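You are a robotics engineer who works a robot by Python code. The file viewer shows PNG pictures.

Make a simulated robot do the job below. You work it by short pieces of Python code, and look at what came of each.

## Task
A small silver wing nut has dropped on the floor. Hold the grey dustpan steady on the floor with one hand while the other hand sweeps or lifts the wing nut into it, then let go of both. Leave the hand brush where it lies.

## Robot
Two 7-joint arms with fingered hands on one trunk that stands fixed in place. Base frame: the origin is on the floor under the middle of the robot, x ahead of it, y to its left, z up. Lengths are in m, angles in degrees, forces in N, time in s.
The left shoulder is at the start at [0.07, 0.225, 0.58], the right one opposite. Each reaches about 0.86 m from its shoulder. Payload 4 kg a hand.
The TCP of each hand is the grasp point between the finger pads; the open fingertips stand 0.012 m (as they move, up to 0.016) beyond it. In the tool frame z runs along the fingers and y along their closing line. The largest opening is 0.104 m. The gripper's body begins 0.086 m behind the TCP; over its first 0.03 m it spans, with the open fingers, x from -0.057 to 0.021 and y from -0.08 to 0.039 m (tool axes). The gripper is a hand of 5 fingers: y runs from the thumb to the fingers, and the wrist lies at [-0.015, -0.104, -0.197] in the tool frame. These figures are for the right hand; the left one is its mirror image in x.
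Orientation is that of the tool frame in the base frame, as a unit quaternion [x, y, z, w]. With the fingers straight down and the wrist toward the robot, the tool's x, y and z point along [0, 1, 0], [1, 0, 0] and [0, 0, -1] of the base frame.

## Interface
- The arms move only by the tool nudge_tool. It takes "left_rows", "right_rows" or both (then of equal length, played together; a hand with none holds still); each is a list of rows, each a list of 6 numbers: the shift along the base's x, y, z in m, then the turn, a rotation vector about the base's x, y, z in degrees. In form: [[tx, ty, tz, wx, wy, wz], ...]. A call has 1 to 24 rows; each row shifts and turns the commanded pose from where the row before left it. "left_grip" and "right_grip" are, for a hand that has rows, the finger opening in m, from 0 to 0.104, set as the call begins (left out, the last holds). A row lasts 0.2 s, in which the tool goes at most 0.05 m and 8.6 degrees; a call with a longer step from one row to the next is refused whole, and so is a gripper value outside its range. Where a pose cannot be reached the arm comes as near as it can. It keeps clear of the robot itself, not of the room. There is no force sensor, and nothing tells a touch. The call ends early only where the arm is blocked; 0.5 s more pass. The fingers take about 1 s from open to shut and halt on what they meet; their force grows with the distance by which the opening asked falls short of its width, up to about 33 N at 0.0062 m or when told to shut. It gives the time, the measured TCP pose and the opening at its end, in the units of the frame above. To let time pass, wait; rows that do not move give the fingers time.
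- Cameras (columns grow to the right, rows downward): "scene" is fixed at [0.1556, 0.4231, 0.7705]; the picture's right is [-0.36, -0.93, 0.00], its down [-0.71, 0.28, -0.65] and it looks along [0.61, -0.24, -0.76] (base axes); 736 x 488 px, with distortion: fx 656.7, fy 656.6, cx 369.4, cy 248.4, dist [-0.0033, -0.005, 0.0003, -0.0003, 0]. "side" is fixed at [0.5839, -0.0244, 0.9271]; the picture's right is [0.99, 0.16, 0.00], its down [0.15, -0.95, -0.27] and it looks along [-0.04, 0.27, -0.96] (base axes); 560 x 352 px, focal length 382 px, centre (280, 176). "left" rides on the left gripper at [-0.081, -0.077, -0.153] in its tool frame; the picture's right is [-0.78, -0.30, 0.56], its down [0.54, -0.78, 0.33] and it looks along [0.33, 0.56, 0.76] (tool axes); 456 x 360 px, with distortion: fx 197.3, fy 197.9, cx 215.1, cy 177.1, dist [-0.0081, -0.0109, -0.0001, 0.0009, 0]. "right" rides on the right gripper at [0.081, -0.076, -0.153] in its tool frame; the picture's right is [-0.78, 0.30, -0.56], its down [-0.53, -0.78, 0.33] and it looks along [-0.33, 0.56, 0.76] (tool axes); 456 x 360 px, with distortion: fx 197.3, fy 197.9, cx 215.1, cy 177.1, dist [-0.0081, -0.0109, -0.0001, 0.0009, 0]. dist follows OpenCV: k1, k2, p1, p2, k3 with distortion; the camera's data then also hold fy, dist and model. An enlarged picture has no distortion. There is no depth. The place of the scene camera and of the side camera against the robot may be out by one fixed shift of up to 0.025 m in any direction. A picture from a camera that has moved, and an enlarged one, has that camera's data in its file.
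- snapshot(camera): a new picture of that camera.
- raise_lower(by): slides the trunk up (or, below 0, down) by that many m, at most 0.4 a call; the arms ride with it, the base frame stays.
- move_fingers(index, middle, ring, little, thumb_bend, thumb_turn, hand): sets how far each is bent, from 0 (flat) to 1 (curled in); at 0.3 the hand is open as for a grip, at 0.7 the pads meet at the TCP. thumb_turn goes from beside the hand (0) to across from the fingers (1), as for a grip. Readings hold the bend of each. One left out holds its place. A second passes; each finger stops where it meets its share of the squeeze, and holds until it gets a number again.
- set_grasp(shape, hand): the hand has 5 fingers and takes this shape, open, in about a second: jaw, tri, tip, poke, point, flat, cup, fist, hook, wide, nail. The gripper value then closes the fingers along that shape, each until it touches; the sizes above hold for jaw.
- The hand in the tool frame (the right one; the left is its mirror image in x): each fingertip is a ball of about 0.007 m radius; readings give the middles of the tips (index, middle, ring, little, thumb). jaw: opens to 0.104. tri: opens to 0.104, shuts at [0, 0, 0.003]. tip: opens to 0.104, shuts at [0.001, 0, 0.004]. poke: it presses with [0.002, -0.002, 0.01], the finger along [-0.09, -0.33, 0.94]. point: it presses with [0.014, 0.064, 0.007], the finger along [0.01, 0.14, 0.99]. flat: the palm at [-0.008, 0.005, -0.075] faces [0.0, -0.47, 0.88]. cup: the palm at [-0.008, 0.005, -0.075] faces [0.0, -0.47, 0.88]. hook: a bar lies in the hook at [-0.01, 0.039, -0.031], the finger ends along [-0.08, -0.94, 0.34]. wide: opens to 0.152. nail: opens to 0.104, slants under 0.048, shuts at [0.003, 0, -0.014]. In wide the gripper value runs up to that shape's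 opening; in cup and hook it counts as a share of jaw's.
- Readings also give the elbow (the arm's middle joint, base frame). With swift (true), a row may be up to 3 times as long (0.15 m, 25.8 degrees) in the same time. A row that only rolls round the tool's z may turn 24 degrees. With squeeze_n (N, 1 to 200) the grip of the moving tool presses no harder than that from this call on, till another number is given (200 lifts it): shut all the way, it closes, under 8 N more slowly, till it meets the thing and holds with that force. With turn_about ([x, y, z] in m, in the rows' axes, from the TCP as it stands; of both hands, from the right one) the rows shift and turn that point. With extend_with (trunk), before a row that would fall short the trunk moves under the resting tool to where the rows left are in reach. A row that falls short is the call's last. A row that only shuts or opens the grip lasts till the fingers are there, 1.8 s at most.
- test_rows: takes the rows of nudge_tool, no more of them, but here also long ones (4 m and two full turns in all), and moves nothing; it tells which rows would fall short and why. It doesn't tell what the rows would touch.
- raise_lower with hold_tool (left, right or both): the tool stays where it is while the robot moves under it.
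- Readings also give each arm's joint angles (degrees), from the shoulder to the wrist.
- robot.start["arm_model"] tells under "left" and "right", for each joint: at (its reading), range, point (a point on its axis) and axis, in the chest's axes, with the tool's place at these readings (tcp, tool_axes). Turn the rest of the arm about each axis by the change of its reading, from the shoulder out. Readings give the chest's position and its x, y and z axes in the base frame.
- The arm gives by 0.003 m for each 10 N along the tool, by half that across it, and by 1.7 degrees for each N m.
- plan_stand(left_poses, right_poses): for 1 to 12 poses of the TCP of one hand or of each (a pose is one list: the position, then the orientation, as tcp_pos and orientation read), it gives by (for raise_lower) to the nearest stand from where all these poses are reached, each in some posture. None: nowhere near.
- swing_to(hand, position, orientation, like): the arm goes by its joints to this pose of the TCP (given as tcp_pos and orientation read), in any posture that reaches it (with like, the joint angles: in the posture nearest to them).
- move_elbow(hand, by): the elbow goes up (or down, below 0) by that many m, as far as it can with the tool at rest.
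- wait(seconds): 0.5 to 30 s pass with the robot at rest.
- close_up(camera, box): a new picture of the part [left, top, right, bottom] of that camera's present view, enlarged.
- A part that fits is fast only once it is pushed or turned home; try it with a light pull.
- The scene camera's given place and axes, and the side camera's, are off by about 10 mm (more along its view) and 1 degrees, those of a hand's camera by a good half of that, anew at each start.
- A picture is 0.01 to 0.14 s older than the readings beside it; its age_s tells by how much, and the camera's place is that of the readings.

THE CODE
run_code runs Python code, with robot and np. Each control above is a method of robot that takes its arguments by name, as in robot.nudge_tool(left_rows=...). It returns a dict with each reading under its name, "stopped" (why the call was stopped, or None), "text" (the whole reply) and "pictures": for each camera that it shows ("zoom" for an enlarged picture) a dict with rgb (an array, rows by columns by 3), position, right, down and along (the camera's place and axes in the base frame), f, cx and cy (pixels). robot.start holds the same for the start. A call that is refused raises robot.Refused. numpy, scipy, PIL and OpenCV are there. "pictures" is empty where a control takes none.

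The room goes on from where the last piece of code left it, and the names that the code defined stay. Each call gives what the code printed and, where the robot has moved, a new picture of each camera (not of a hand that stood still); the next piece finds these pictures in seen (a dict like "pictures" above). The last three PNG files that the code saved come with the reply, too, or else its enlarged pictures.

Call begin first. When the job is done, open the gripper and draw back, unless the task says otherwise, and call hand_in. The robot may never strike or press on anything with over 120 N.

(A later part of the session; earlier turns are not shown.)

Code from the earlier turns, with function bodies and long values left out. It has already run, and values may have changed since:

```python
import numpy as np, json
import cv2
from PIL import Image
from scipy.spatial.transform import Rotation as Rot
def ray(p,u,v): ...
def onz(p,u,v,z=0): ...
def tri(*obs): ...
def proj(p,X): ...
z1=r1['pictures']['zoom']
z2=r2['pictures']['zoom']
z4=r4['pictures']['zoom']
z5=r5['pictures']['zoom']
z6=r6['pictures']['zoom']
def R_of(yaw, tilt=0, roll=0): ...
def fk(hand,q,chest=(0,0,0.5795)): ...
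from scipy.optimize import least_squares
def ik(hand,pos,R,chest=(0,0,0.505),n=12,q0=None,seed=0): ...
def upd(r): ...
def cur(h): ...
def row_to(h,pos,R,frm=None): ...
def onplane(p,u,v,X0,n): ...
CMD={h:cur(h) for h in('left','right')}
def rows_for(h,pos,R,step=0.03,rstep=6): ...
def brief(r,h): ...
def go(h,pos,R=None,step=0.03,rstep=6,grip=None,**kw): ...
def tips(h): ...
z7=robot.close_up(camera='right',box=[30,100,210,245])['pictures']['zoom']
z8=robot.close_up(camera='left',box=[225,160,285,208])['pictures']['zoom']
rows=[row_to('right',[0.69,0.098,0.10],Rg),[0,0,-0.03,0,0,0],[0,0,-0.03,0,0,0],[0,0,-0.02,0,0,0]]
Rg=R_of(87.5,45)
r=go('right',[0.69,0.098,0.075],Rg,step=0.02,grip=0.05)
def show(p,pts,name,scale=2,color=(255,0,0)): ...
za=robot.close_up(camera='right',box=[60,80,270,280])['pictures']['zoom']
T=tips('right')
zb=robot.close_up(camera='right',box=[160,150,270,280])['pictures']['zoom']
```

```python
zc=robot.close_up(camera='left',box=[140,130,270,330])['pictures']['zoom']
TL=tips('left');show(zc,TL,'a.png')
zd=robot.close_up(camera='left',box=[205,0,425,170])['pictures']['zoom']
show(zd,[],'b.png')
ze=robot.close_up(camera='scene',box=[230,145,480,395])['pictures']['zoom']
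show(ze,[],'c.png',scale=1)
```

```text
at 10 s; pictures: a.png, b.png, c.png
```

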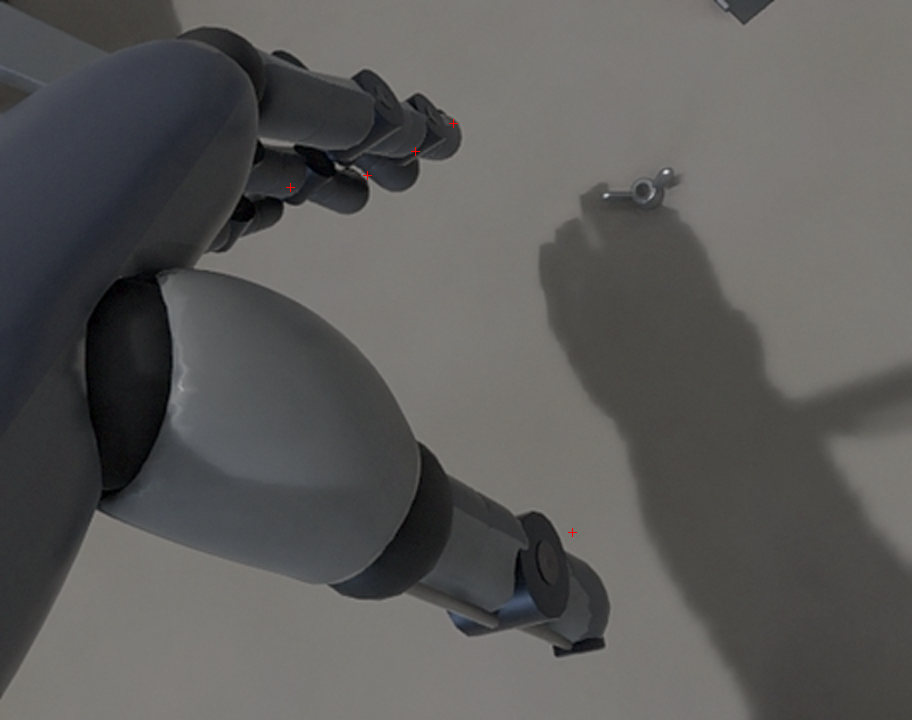

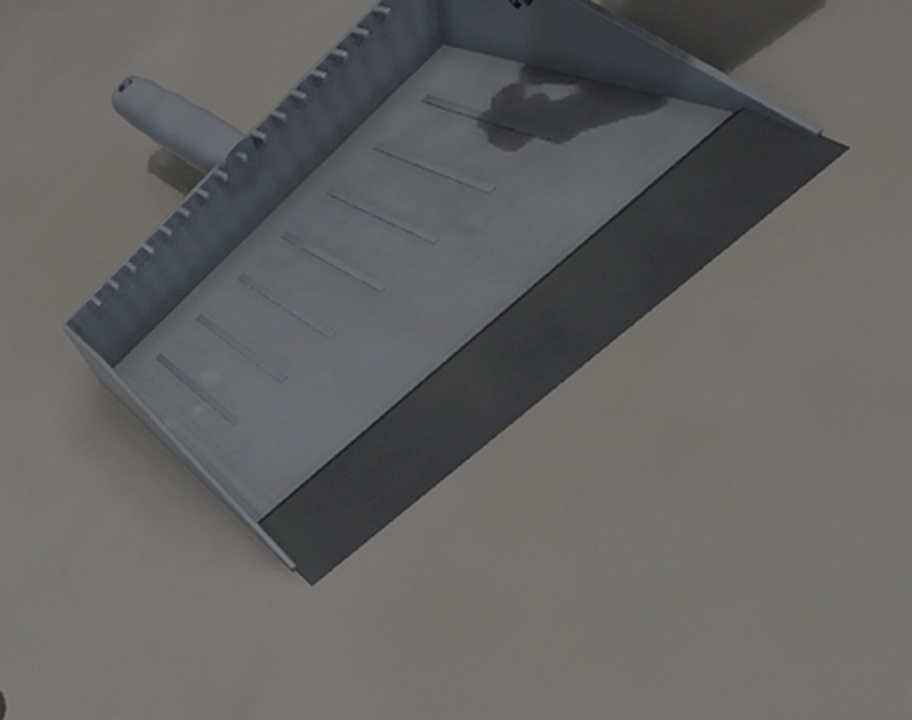

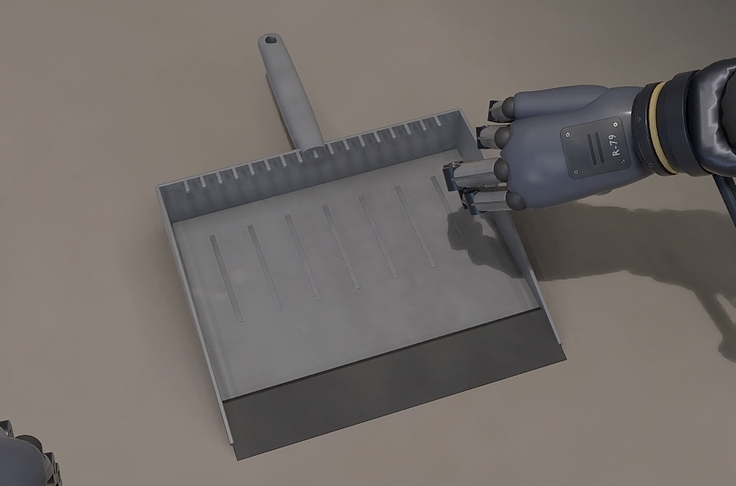

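```python
def h2(u,v): return ((u+.5)/2-.5,(v+.5)/2-.5)
OBS=[ # cam, pic, point, u, v
('right',z5,'backL',174,51),('right',z5,'backR',362,184),('right',z5,'hole',331,66),('right',z5,'lipR',244,338),('right',z5,'rubR',270,301),
('right',z7,'lipR',44,75),('right',z7,'backR',335,324),('right',z7,'backL',439,102),('right',z7,'inL',400,100),('right',z5,'inL',176,77),
('right',za,'lipR',*h2(120,43)),('right',za,'backL',*h2(740,183)),('right',za,'inL',*h2(667,180)),
('left',z4,'backL',63,179),('left',z4,'backR',247,32),('left',z4,'hole',111,56),('left',z4,'lipR',377,184),('left',z4,'lipL',139,330),('left',z4,'rubR',346,153),('left',z4,'inR',255,67),
('left',zd,'backL',*h2(65,326)),('left',zd,'lipL',*h2(313,585)),('left',zd,'lipR',*h2(850,147)),('left',zd,'hole',*h2(125,86)),('left',zd,'rubR',*h2(743,110)),('left',zd,'inR',*h2(444,45)),
('left',z6,'nut',212,158),('left',z8,'nut',243,174),('scene',z1,'nut',350,230),('side',z2,'nut',153,52),
('scene',ze,'backL',156,186),('scene',ze,'backR',460,109),('scene',ze,'hole',270,39),('scene',ze,'lipL',237,460),('scene',ze,'lipR',567,359),('scene',ze,'rubR',541,308),('scene',ze,'inL',172,222),('scene',ze,'inR',457,148),
('side',z2,'backL',333,135),('side',z2,'backR',307,320),('side',z2,'hole',415,241),('side',z2,'lipL',170,116),
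]
FIX=[('right',zb,T[0],*h2(480,197)),('right',zb,T[1],*h2(549,246)),('right',zb,T[4],*h2(408,548)),
('left',zc,TL[0],*h2(438,138)),('left',zc,TL[1],*h2(396,168)),('left',zc,TL[2],*h2(346,191)),('left',zc,TL[4],*h2(575,597))]
cams=['left','right','scene','side']
def corr(p,c):
    A=np.array([p['right'],p['down'],p['along']]).T
    A2=A@Rot.from_rotvec(c[3:]).as_matrix()
    q=dict(p);q['position']=np.array(p['position'])+A@c[:3];q['right'],q['down'],q['along']=A2.T;return q
def BA():
    names=sorted({o[2] for o in OBS})
    X0={n:tri(*[(o[1],o[3],o[4]) for o in OBS if o[2]==n])[0] for n in names}
    def f(x):
        C={c:x[6*i:6*i+6] for i,c in enumerate(cams)};X={n:x[24+3*i:27+3*i] for i,n in enumerate(names)};res=[]
        for c,p,n,u,v in OBS:
            q=corr(p,C[c]);res+=list((proj(q,X[n])-[u,v])/q['f']*((X[n]-q['position'])@q['along'])/0.0012)
        for c,p,Xf,u,v in FIX:
            q=corr(p,C[c]);res+=list((proj(q,Xf)-[u,v])/q['f']*((Xf-q['position'])@q['along'])/0.0015)
        for c in cams:
            s=(0.006,0.6) if c in('left','right') else (0.018,1.0)
            res+=list(C[c][:3]/s[0])+list(C[c][3:]/np.radians(s[1]))
        res+=[(X['lipL'][2]-0.0005)/0.0007,(X['lipR'][2]-0.0005)/0.0007,(X['backL'][2]-X['backR'][2])/0.0005,(X['inL'][2]-X['inR'][2])/0.0005]
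        return np.array(res)
    s=least_squares(f,np.r_[np.zeros(24),np.concatenate([X0[n] for n in names])],loss='soft_l1')
    x=s.x;C={c:x[6*i:6*i+6] for i,c in enumerate(cams)};X={n:x[24+3*i:27+3*i] for i,n in enumerate(names)}
    for c in cams:print(c,C[c][:3],np.degrees(C[c][3:]))
    for n in names:print(n,X[n])
    print(np.abs(s.fun).max(),s.fun.std(),s.fun[2*len(OBS):2*len(OBS)+2*len(FIX)].round(1))
    return C,X
C,X=BA()
```

```text
left [ 0.0012 -0.0054  0.015 ] [-0.0684  0.4885 -0.2017]
right [-0.0022  0.0001  0.0041] [ 0.3176 -0.5052 -0.0727]
scene [ 0.0112 -0.0037  0.0047] [-0.6971  0.7778  0.3429]
side [0.005  0.0036 0.0128] [-0.5283  0.0722 -0.2756]
backL [0.7971 0.3373 0.0465]
backR [0.7866 0.0949 0.0465]
hole [0.9061 0.2112 0.0582]
inL [0.7943 0.3335 0.0049]
inR [0.7839 0.0981 0.0048]
lipL [0.5828 0.3473 0.0005]
lipR [0.5721 0.1048 0.0004]
nut [0.5447 0.4359 0.0084]
rubR [0.6156 0.1041 0.0057]
2.4985424177343307 0.4914161727832567 [-0.  -0.6  0.  -0.8 -0.2  0.3  0.3 -0.2  0.7 -0.2  0.3  0.1 -1.1  0. ]
at 10 s; pictures: none, as the robot has not moved
```

```python
r=go('right',[0.692,0.101,0.045],Rg,step=0.01,grip=0.04)
r=go('right',[0.692,0.101,0.026],Rg,step=0.005)
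print(tips('right'))
zb2=robot.close_up(camera='right',box=[130,130,290,280])['pictures']['zoom']
show(corr(zb2,C['right']),list(tips('right')[[0,1,4]])+[X['backR'],[0.692,0.1,0.035],[0.692,0.099,0.0]],'a.png')
```

```text
stopped None | right [0.692  0.1012 0.0445] [0.02, 0.923, 0.009, 0.384] open 0.039 q [64.9, -6.6, -118.4, 33.4, 56.5, 1.8, -18.6] chest [-0.0005, 0.001, 0.5104]
stopped None | right [0.692  0.1017 0.0263] [0.019, 0.923, 0.009, 0.383] open 0.0389 q [63.5, -11.3, -129.3, 24.8, 53.9, 7.3, -5.9] chest [0.0004, 0.0008, 0.5086]
[[0.6896 0.1292 0.0185]
 [0.7019 0.1283 0.031 ]
 [0.6714 0.0941 0.0828]
 [0.6742 0.0921 0.0948]
 [0.6935 0.0735 0.0228]]
at 13 s; pictures: scene, right, side, a.png
```

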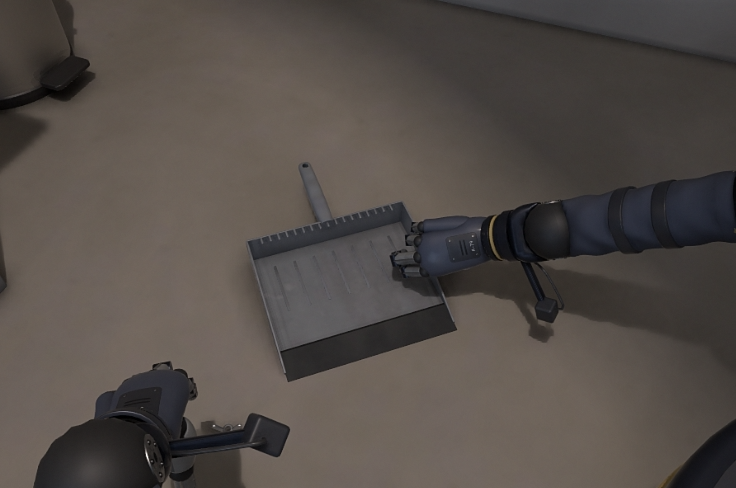

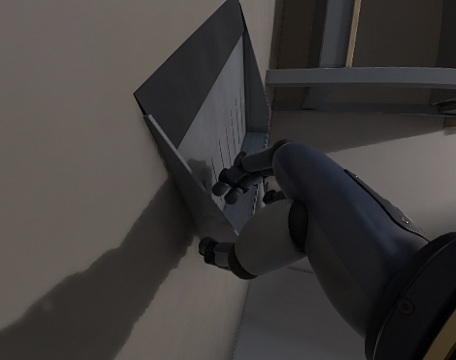

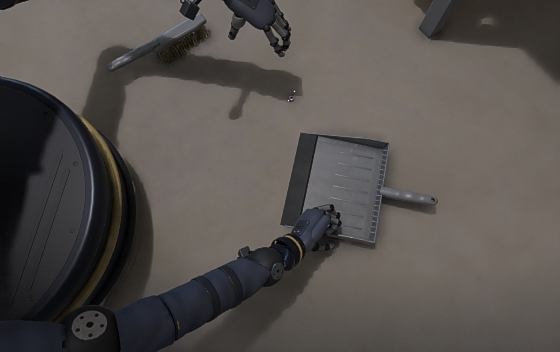

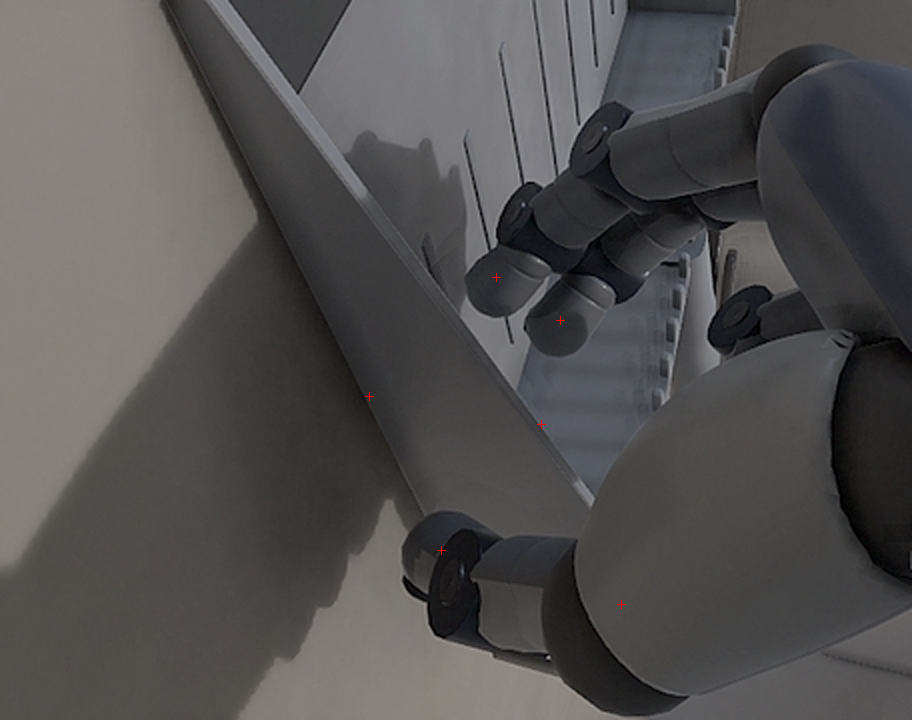

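```python
r=go('right',[0.692,0.0998,0.0245],Rg,step=0.005,grip=0.016)
r=upd(robot.nudge_tool(right_rows=[[0]*6]*3,right_grip=0.0,squeeze_n=7));brief(r,'right')
r=upd(robot.wait(seconds=1.0));brief(r,'right')
print(tips('right'),r['right_bend'])
zb2=robot.close_up(camera='right',box=[130,130,290,280])['pictures']['zoom']
show(corr(zb2,C['right']),list(tips('right')[[0,1,4]]),'a.png')
zf=robot.close_up(camera='scene',box=[230,145,480,395])['pictures']['zoom']
show(corr(zf,C['scene']),[X[k] for k in('backL','backR','lipL','lipR','hole')],'c.png',scale=1)
```

```text
stopped None | right [0.6905 0.1003 0.0251] [0.02, 0.923, 0.009, 0.384] open 0.0199 q [63.4, -11.2, -129.0, 24.8, 53.9, 7.3, -6.3] chest [0.0004, 0.0008, 0.5086]
stopped None | right [0.6906 0.1004 0.0252] [0.019, 0.923, 0.009, 0.383] open 0.0011 q [63.4, -11.3, -129.2, 24.7, 53.9, 7.4, -6.1] chest [0.0003, 0.0008, 0.5086]
stopped None | right [0.6905 0.1003 0.0252] [0.019, 0.923, 0.009, 0.383] open 0.0005 q [63.4, -11.3, -129.1, 24.7, 53.9, 7.3, -6.1] chest [0.0003, 0.0008, 0.5086]
[[0.6866 0.1039 0.0172]
 [0.6986 0.1021 0.0287]
 [0.6613 0.0948 0.0896]
 [0.667  0.0938 0.1014]
 [0.6911 0.0892 0.0228]] [0.71, 0.71, 1.0, 1.0, 0.67, 1.0]
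at 16 s; pictures: scene, right, side, a.png, c.png
```

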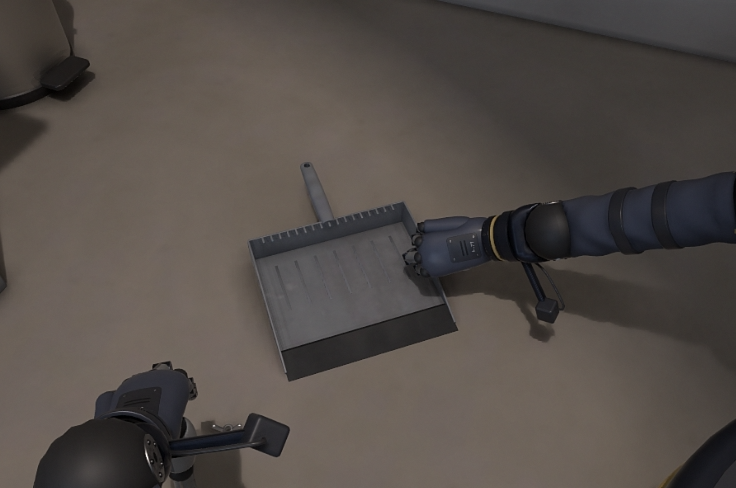

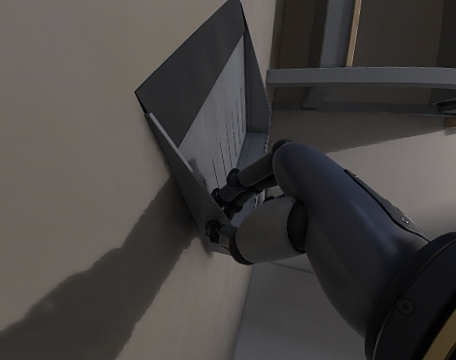

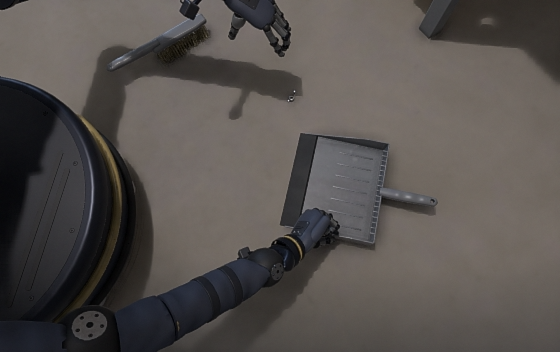

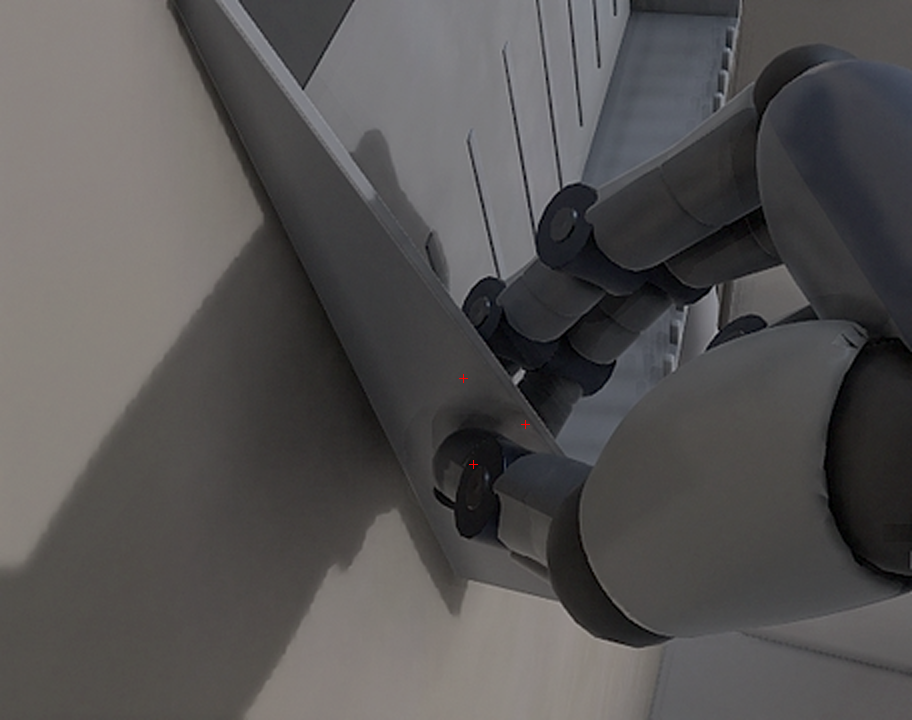

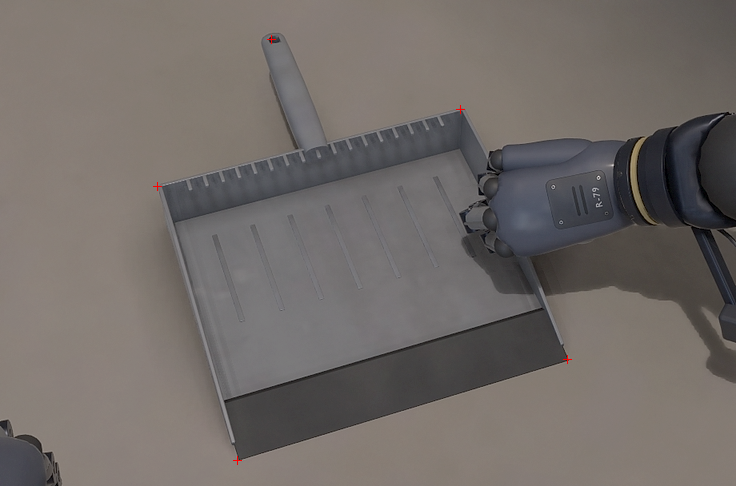

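```python
w1=tri((corr(z8,C['left']),160,188),(corr(z1,C['scene']),225,210));w2=tri((corr(z8,C['left']),295,136),(corr(z1,C['scene']),455,206))
print(w1,w2);d=w1[0]-w2[0];yaw=np.degrees(np.arctan2(d[1],d[0]))-90;print(yaw,np.linalg.norm(d))
r=upd(robot.set_grasp(shape='nail',hand='left'))
RL=R_of(yaw)
r=go('left',[X['nut'][0],X['nut'][1],0.06],RL,step=0.02,grip=0.028)
print(r['left_fingertips'],tips('left'));brief(r,'right')
zg=robot.close_up(camera='left',box=[160,150,300,270])['pictures']['zoom']
show(corr(zg,C['left']),list(tips('left')[[0,1,4]])+[X['nut']],'a.png')
```

```text
(array([0.5502, 0.4517, 0.0175]), [0.0004, 0.0004]) (array([0.5255, 0.4194, 0.0416]), [0.0002, 0.0002])
-37.354119171595336 0.047254542236667044
stopped None | left [0.5443 0.4356 0.059 ] [0.896, 0.444, -0.002, -0.001] open 0.0281 q [18.7, 42.4, -6.9, 68.1, 71.5, -64.2, -54.3] chest [0.0004, 0.0008, 0.5086]
[[-0.0021, 0.0212, -0.0145], [0.0085, -0.0042, -0.0469], [0.0248, -0.0071, -0.0562], [0.0375, -0.0079, -0.0616], [-0.0019, -0.0222, -0.0171]] [[0.56   0.4211 0.0734]
 [0.5463 0.4449 0.1059]
 [0.5539 0.4596 0.1152]
 [0.561  0.4702 0.1205]
 [0.5256 0.4475 0.0762]]
stopped None | right [0.6905 0.1    0.0248] [0.019, 0.923, 0.009, 0.383] open 0.0022 q [63.4, -11.3, -129.3, 24.7, 53.9, 7.4, -6.0] chest [0.0004, 0.0008, 0.5086]
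at 20 s; pictures: scene, left, side, a.png
```

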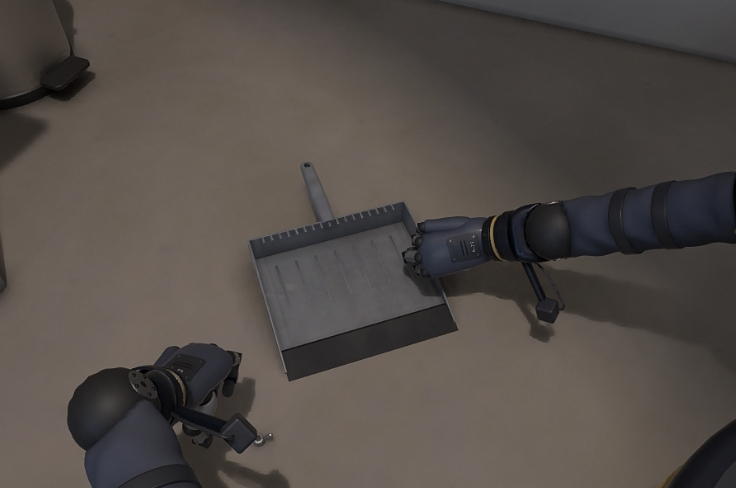

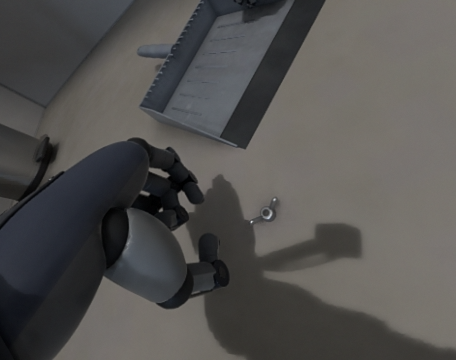

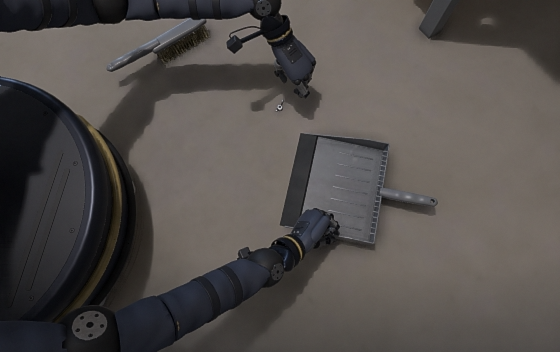

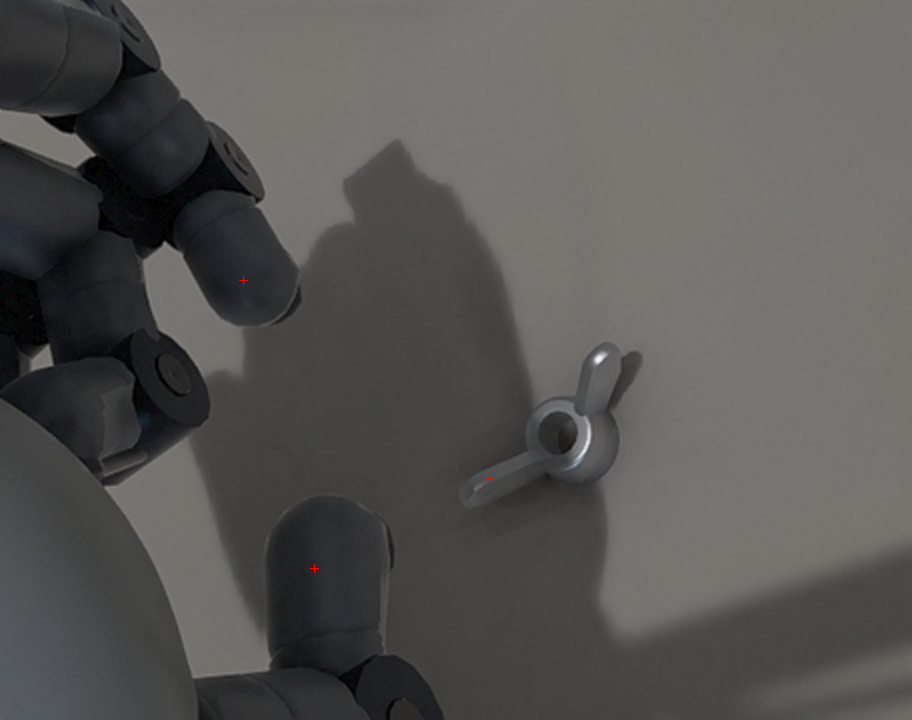

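```python
r=upd(robot.wait(seconds=1.5))
zh=robot.close_up(camera='left',box=[235,185,305,240])['pictures']['zoom']
zi=robot.close_up(camera='side',box=[250,86,310,126])['pictures']['zoom']
zj=robot.close_up(camera='scene',box=[220,410,300,465])['pictures']['zoom']
print(onz(corr(zg,C['left']),*h2(558,431),0.009))
```

```text
[0.5363 0.4227 0.009 ]
at 21 s; pictures: scene, side, 066_zoom.png, 067_zoom.png, 068_zoom.png
```

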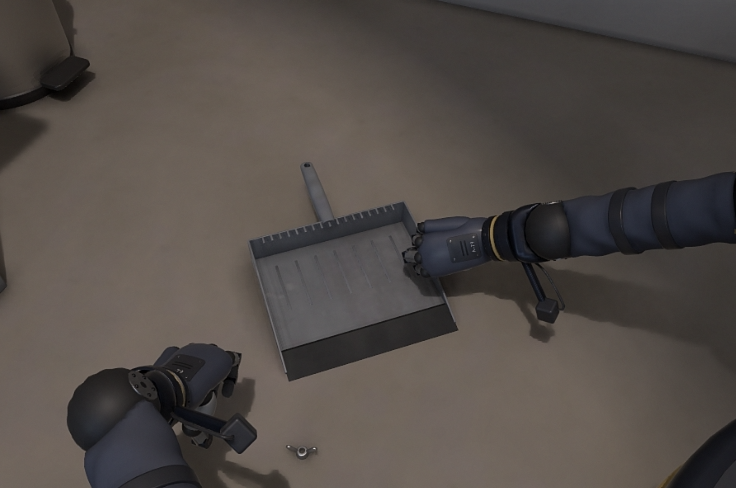

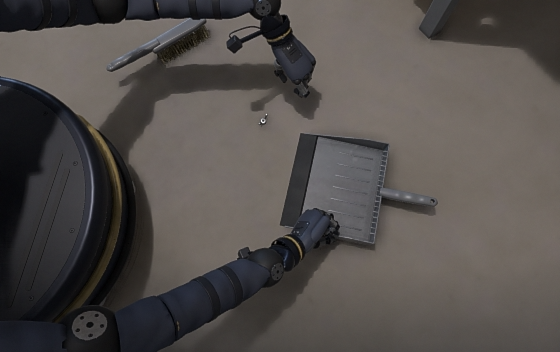

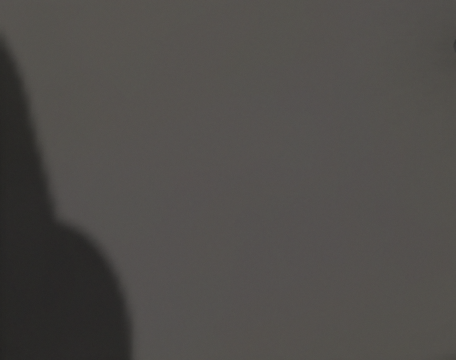

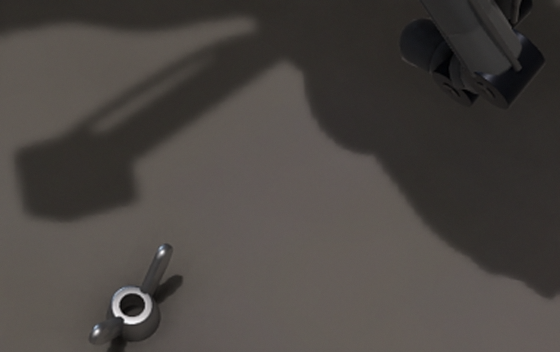

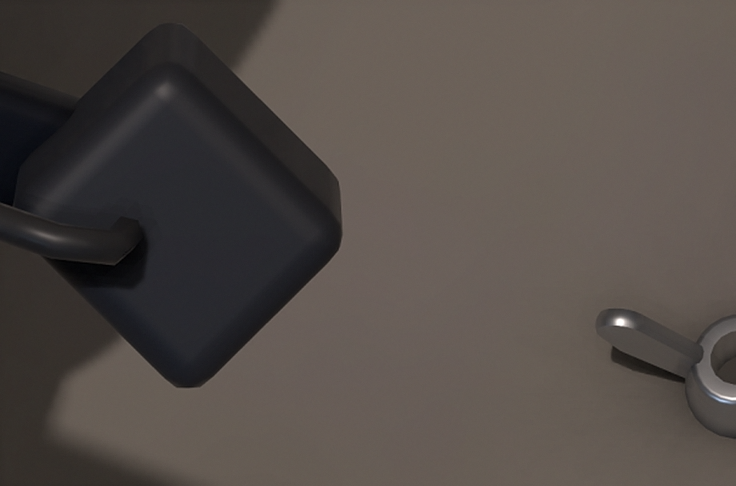

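```python
ims=[]
for i in range(3):
    r=upd(robot.wait(seconds=1.5))
    p=robot.snapshot(camera='scene')['pictures']['scene']
    ims.append(p['rgb'][380:488,200:460])
Image.fromarray(cv2.resize(np.vstack(ims),None,fx=2.5,fy=2.5,interpolation=cv2.INTER_CUBIC)).save('a.png')
pl=robot.snapshot(camera='left')['pictures']['left'];show(pl,[],'b.png')
brief(r,'right')
```

```text
stopped None | right [0.6905 0.1    0.0248] [0.019, 0.923, 0.009, 0.383] open 0.0022 q [63.3, -11.3, -129.3, 24.6, 53.9, 7.4, -6.0] chest [0.0004, 0.0008, 0.5086]
at 26 s; pictures: scene, side, a.png, b.png
```

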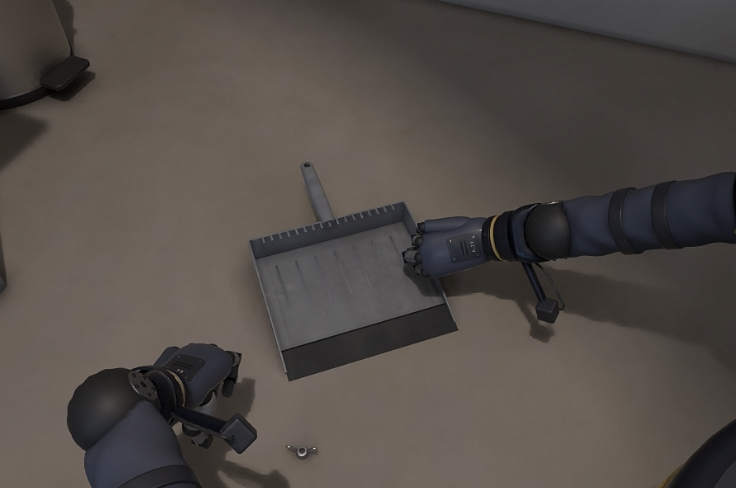

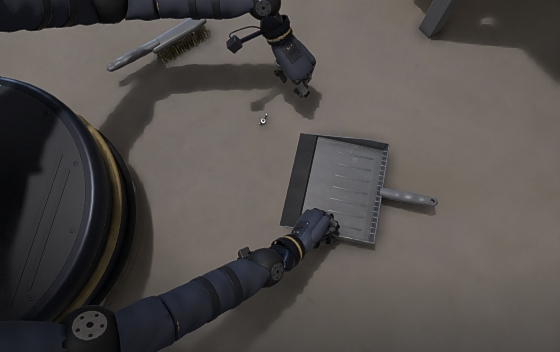

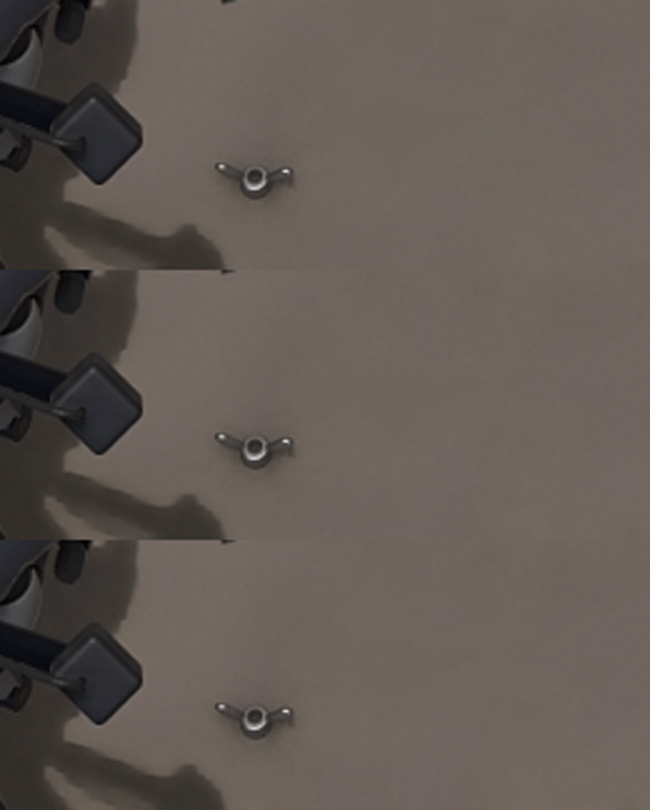

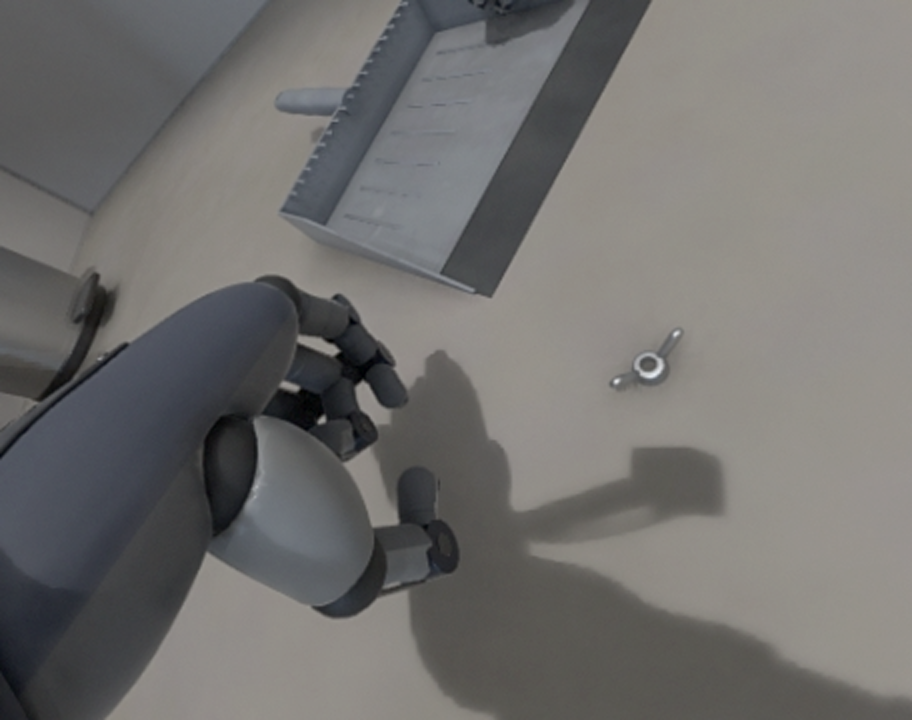

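```python
zh=robot.close_up(camera='left',box=[295,156,355,204])['pictures']['zoom']
zj=robot.close_up(camera='scene',box=[262,425,342,478])['pictures']['zoom']
```

```text
at 26 s; pictures: 078_zoom.png, 079_zoom.png
```

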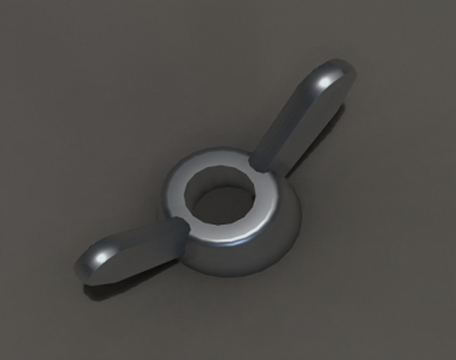

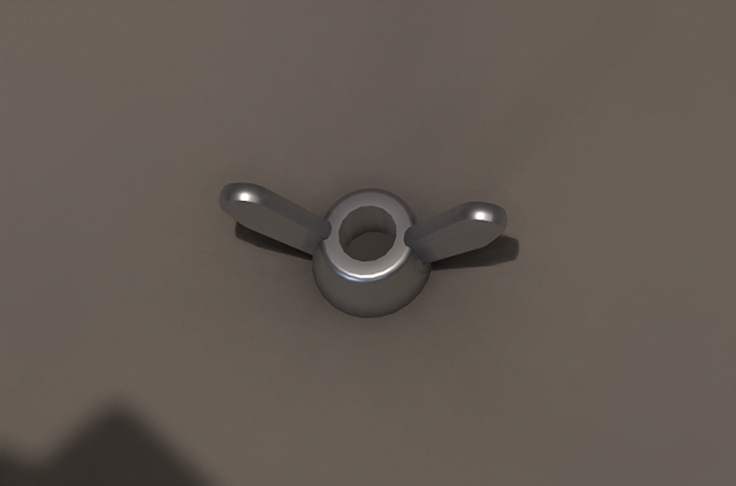

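```python
cl,cs,cd=corr(zh,C['left']),corr(zj,C['scene']),corr(zi,C['side'])
print(tri((cl,220,196),(cs,368,233),(cd,131,305)))
N=onz(cl,220,196,0.010);print(N,onz(cs,368,233,0.010),onz(cd,131,305,0.010),'base',onz(cl,233,214,0.001))
a,b=onz(cl,78,275,0.017),onz(cl,345,63,0.017);d=a-b;print(a,b,np.linalg.norm(d),np.degrees(np.arctan2(d[1],d[0]))-90)
a,b=onz(cs,220,193,0.017),onz(cs,507,217,0.017);d2=a-b;print(a,b,np.linalg.norm(d2),np.degrees(np.arctan2(d2[1],d2[0]))-90)
print('base dia',np.linalg.norm(onz(cs,313,264,0.001)-onz(cs,432,264,0.001)))
yaw=np.degrees(np.arctan2((d+d2)[1],(d+d2)[0]))-90
RL=R_of(yaw)
off=RL.apply([-0.002,-0.0005,0])
r=go('left',[N[0]-off[0],N[1]-off[1],0.035],RL,step=0.015)
print(tips('left'))
zg=robot.close_up(camera='left',box=[160,150,300,270])['pictures']['zoom']
show(corr(zg,C['left']),list(tips('left')[[0,4]])+[N],'a.png')
```

```text
(array([0.4835, 0.3599, 0.0104]), [0.0009, 0.0008, 0.0002])
[0.4845 0.3595 0.01  ] [0.4828 0.3601 0.01  ] [0.4834 0.3603 0.01  ] base [0.4842 0.3588 0.001 ]
[0.4935 0.3756 0.017 ] [0.4768 0.3422 0.017 ] 0.03736806309224964 -26.64349768693102
[0.4921 0.3767 0.017 ] [0.4751 0.3431 0.017 ] 0.03758950256377147 -26.903585026679607
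base dia 0.015668313436347392
stopped None | left [0.4862 0.3614 0.0348] [0.853, 0.522, 0.001, 0.0] open 0.0282 q [-0.2, 39.7, -4.5, 92.2, 55.5, -54.7, -27.4] chest [0.0004, 0.0008, 0.5086]
[[0.5041 0.3499 0.0493]
 [0.4862 0.3708 0.0817]
 [0.4911 0.3867 0.091 ]
 [0.4955 0.3966 0.0968]
 [0.4655 0.3698 0.0519]]
at 28 s; pictures: scene, left, side, a.png
```

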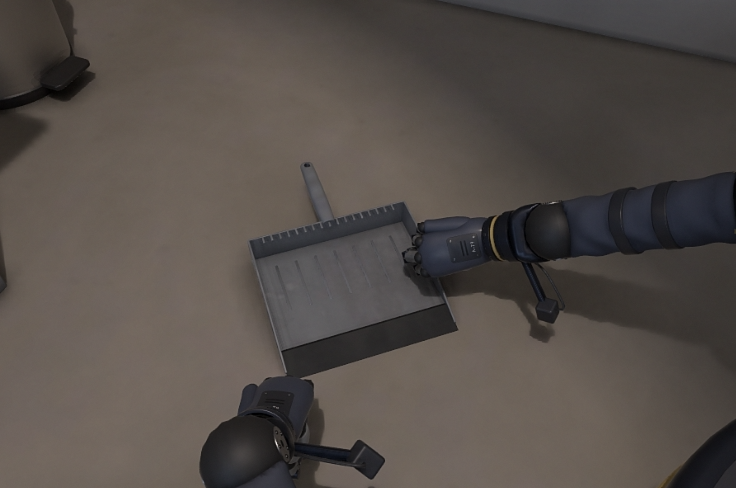

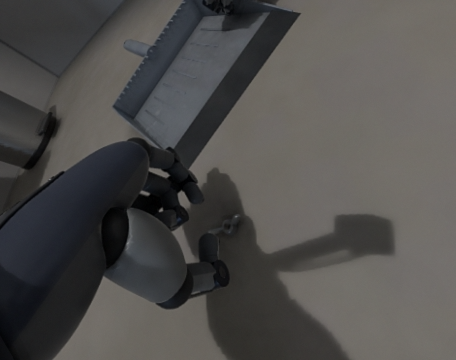

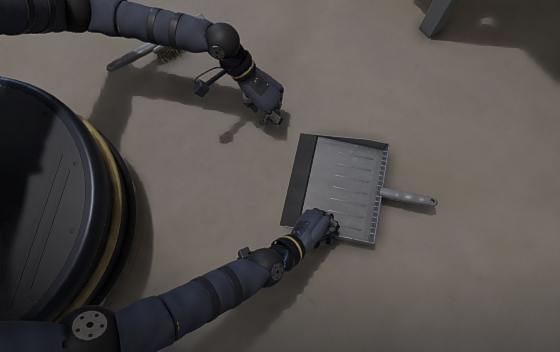

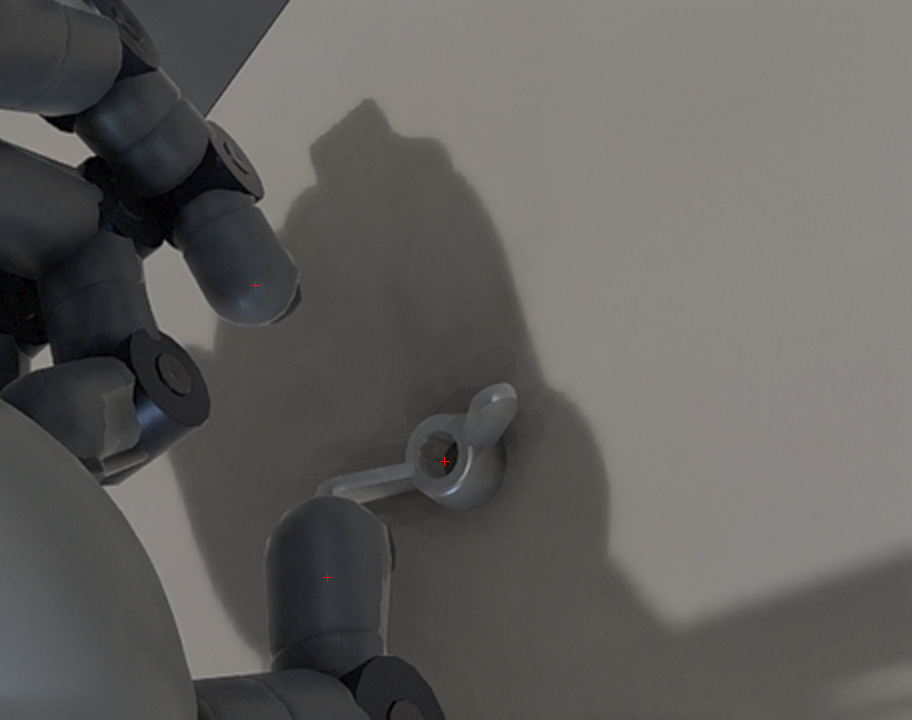

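```python
N2=onz(corr(zg,C['left']),*h2(437,455),0.010);print(N2)
Nn=(N+N2)/2
tx,ty=Nn[0]-off[0],Nn[1]-off[1]
r=go('left',[tx,ty,0.004],RL,step=0.008)
print(tips('left')[[0,4]],r['left_bend'])
r=go('left',[tx,ty,-0.004],RL,step=0.003)
print(tips('left')[[0,4]],r['left_bend'])
zg=robot.close_up(camera='left',box=[160,170,270,280])['pictures']['zoom']
show(corr(zg,C['left']),list(tips('left')[[0,4]])+[Nn],'a.png')
```

```text
[0.4862 0.3596 0.01  ]
stopped None | left [0.485  0.3619 0.0033] [0.853, 0.522, 0.0, 0.0] open 0.0282 q [0.5, 37.8, -6.1, 86.8, 56.2, -51.1, -31.5] chest [0.0004, 0.0008, 0.5086]
[[0.5029 0.3504 0.0178]
 [0.4644 0.3703 0.0204]] [0.71, 0.93, 0.95, 0.96, 0.5, 1.0]
stopped None | left [ 0.4859  0.3609 -0.0056] [0.853, 0.522, 0.0, 0.001] open 0.0282 q [0.8, 37.1, -6.6, 85.2, 56.3, -50.1, -32.7] chest [0.0004, 0.0008, 0.5086]
[[0.5038 0.3494 0.0089]
 [0.4652 0.3693 0.0115]] [0.71, 0.93, 0.95, 0.96, 0.5, 1.0]
at 30 s; pictures: scene, left, side, a.png
```

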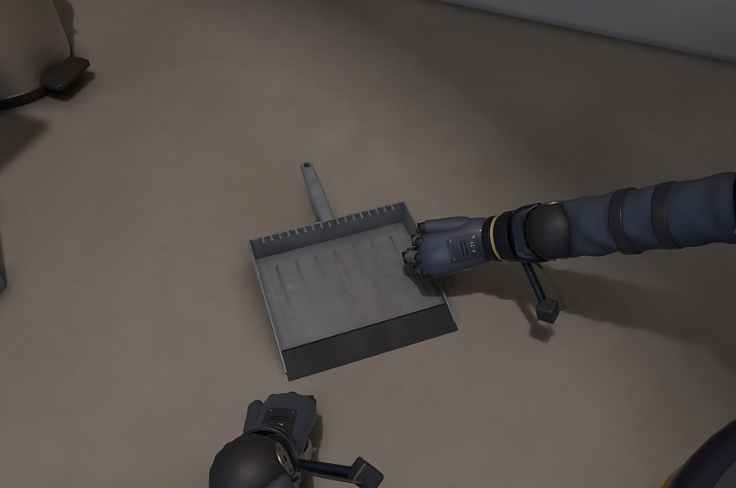

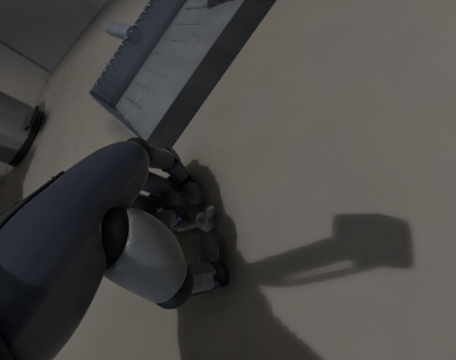

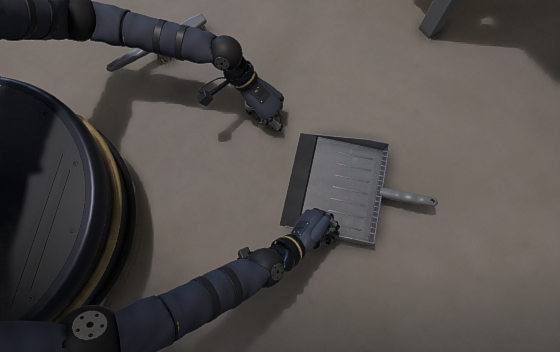

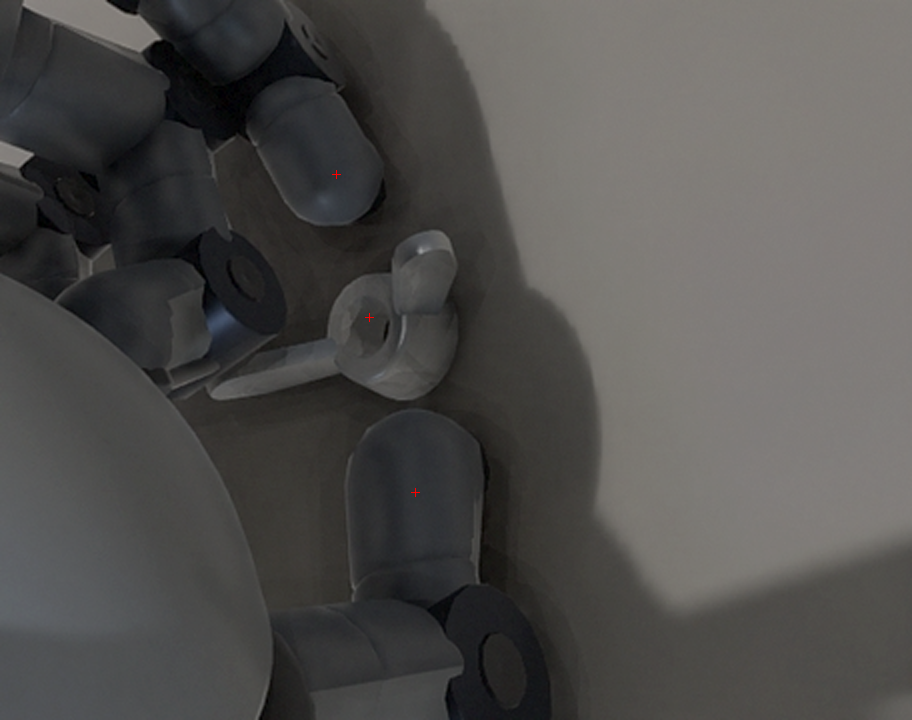

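```python
r=go('left',[tx,ty,-0.0068],RL,step=0.003)
print(tips('left')[[0,4]],r['left_bend'])
r=upd(robot.nudge_tool(left_rows=[[0]*6],left_grip=0.0,squeeze_n=5));brief(r,'left')
r=upd(robot.wait(seconds=0.6));brief(r,'left')
print(tips('left')[[0,4]],r['left_bend'],r['right_opening'],r['right_bend'])
zg=robot.close_up(camera='left',box=[160,170,270,280])['pictures']['zoom']
show(corr(zg,C['left']),list(tips('left')[[0,4]]),'a.png')
```

```text
stopped None | left [ 0.4874  0.3615 -0.0078] [0.853, 0.522, 0.002, 0.001] open 0.0281 q [0.9, 37.0, -6.7, 84.8, 56.4, -49.8, -33.0] chest [0.0003, 0.0007, 0.5086]
[[0.5043 0.3509 0.0066]
 [0.4667 0.3699 0.0092]] [0.71, 0.93, 0.95, 0.96, 0.5, 1.0]
stopped None | left [ 0.4871  0.3613 -0.0057] [0.853, 0.522, 0.002, 0.001] open 0.0156 q [1.0, 37.0, -6.7, 84.9, 56.3, -49.8, -32.9] chest [0.0003, 0.0007, 0.5086]
stopped None | left [ 0.4874  0.3618 -0.0082] [0.853, 0.522, 0.002, 0.001] open 0.0106 q [1.0, 37.0, -6.7, 84.8, 56.3, -49.8, -32.9] chest [0.0003, 0.0007, 0.5086]
[[0.4952 0.3533 0.0055]
 [0.4751 0.3653 0.007 ]] [0.74, 0.95, 0.97, 0.98, 0.5, 1.0] 0.0021 [0.71, 0.71, 1.0, 1.0, 0.66, 1.0]
at 32 s; pictures: scene, left, side, a.png
```

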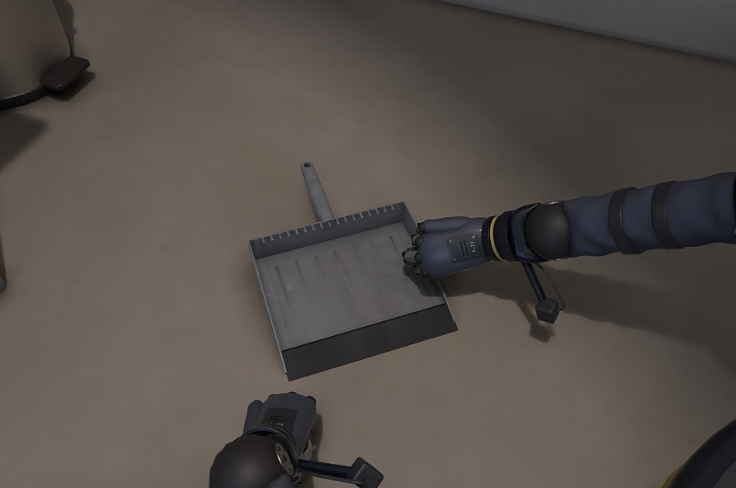

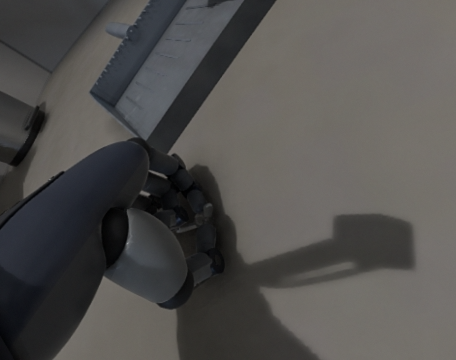

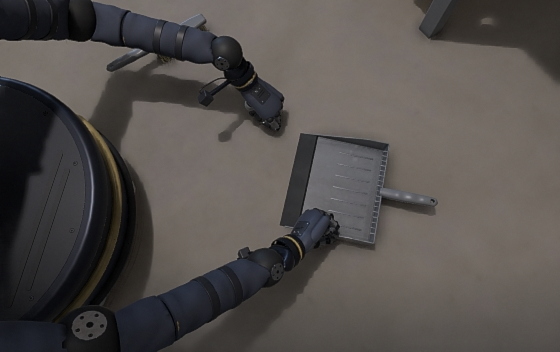

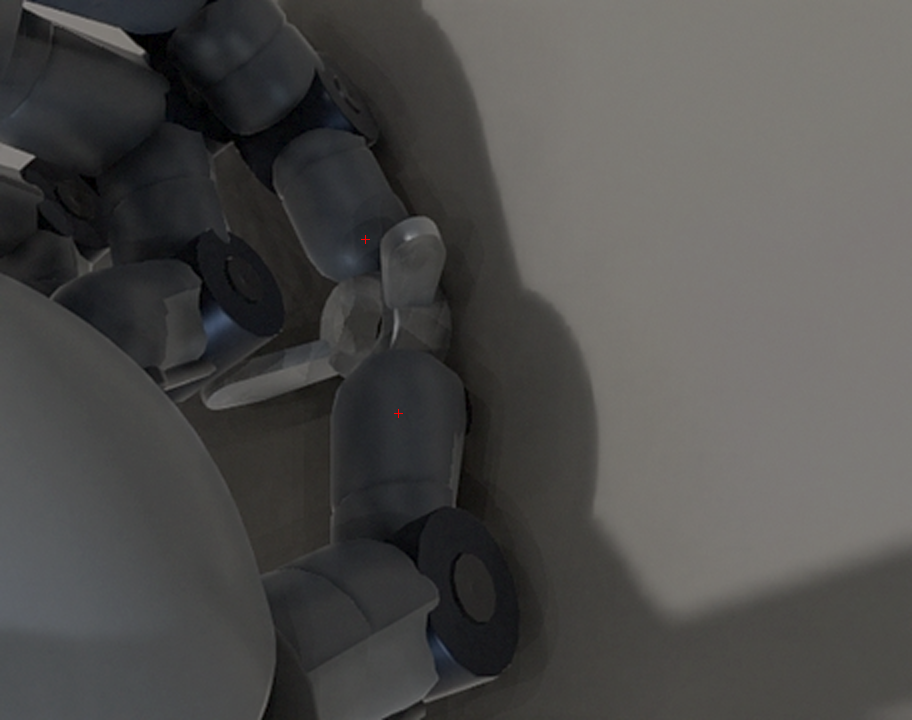

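```python
r=go('left',[tx,ty,0.04],RL,step=0.006)
print(tips('left')[[0,4]],r['left_bend'],r['right_opening'])
zg=robot.close_up(camera='left',box=[160,170,270,280])['pictures']['zoom']
show(corr(zg,C['left']),[],'a.png')
Rd=R_of(-15)
print(robot.test_rows(left_rows=[row_to('left',[0.53,0.285,0.04],Rd),[0.17,-0.005,0,0,0,0],[0,0,-0.04,0,0,0]])['text'])
```

```text
stopped None | left [0.487  0.3605 0.0395] [0.853, 0.522, 0.001, 0.0] open 0.0085 q [-0.1, 39.4, -3.6, 92.8, 55.3, -55.9, -27.5] chest [0.0004, 0.0008, 0.5091]
[[0.4945 0.3519 0.0535]
 [0.4743 0.3641 0.0552]] [0.74, 1.0, 1.0, 1.0, 0.5, 1.0] 0.0021
every row is in reach
left fingertips at the last pose, as now bent (base frame): [[0.708, 0.275, 0.013], [0.699, 0.29, 0.056], [0.7, 0.307, 0.063], [0.703, 0.318, 0.068], [0.686, 0.282, 0.014]]
at 34 s; pictures: scene, left, side, a.png
```

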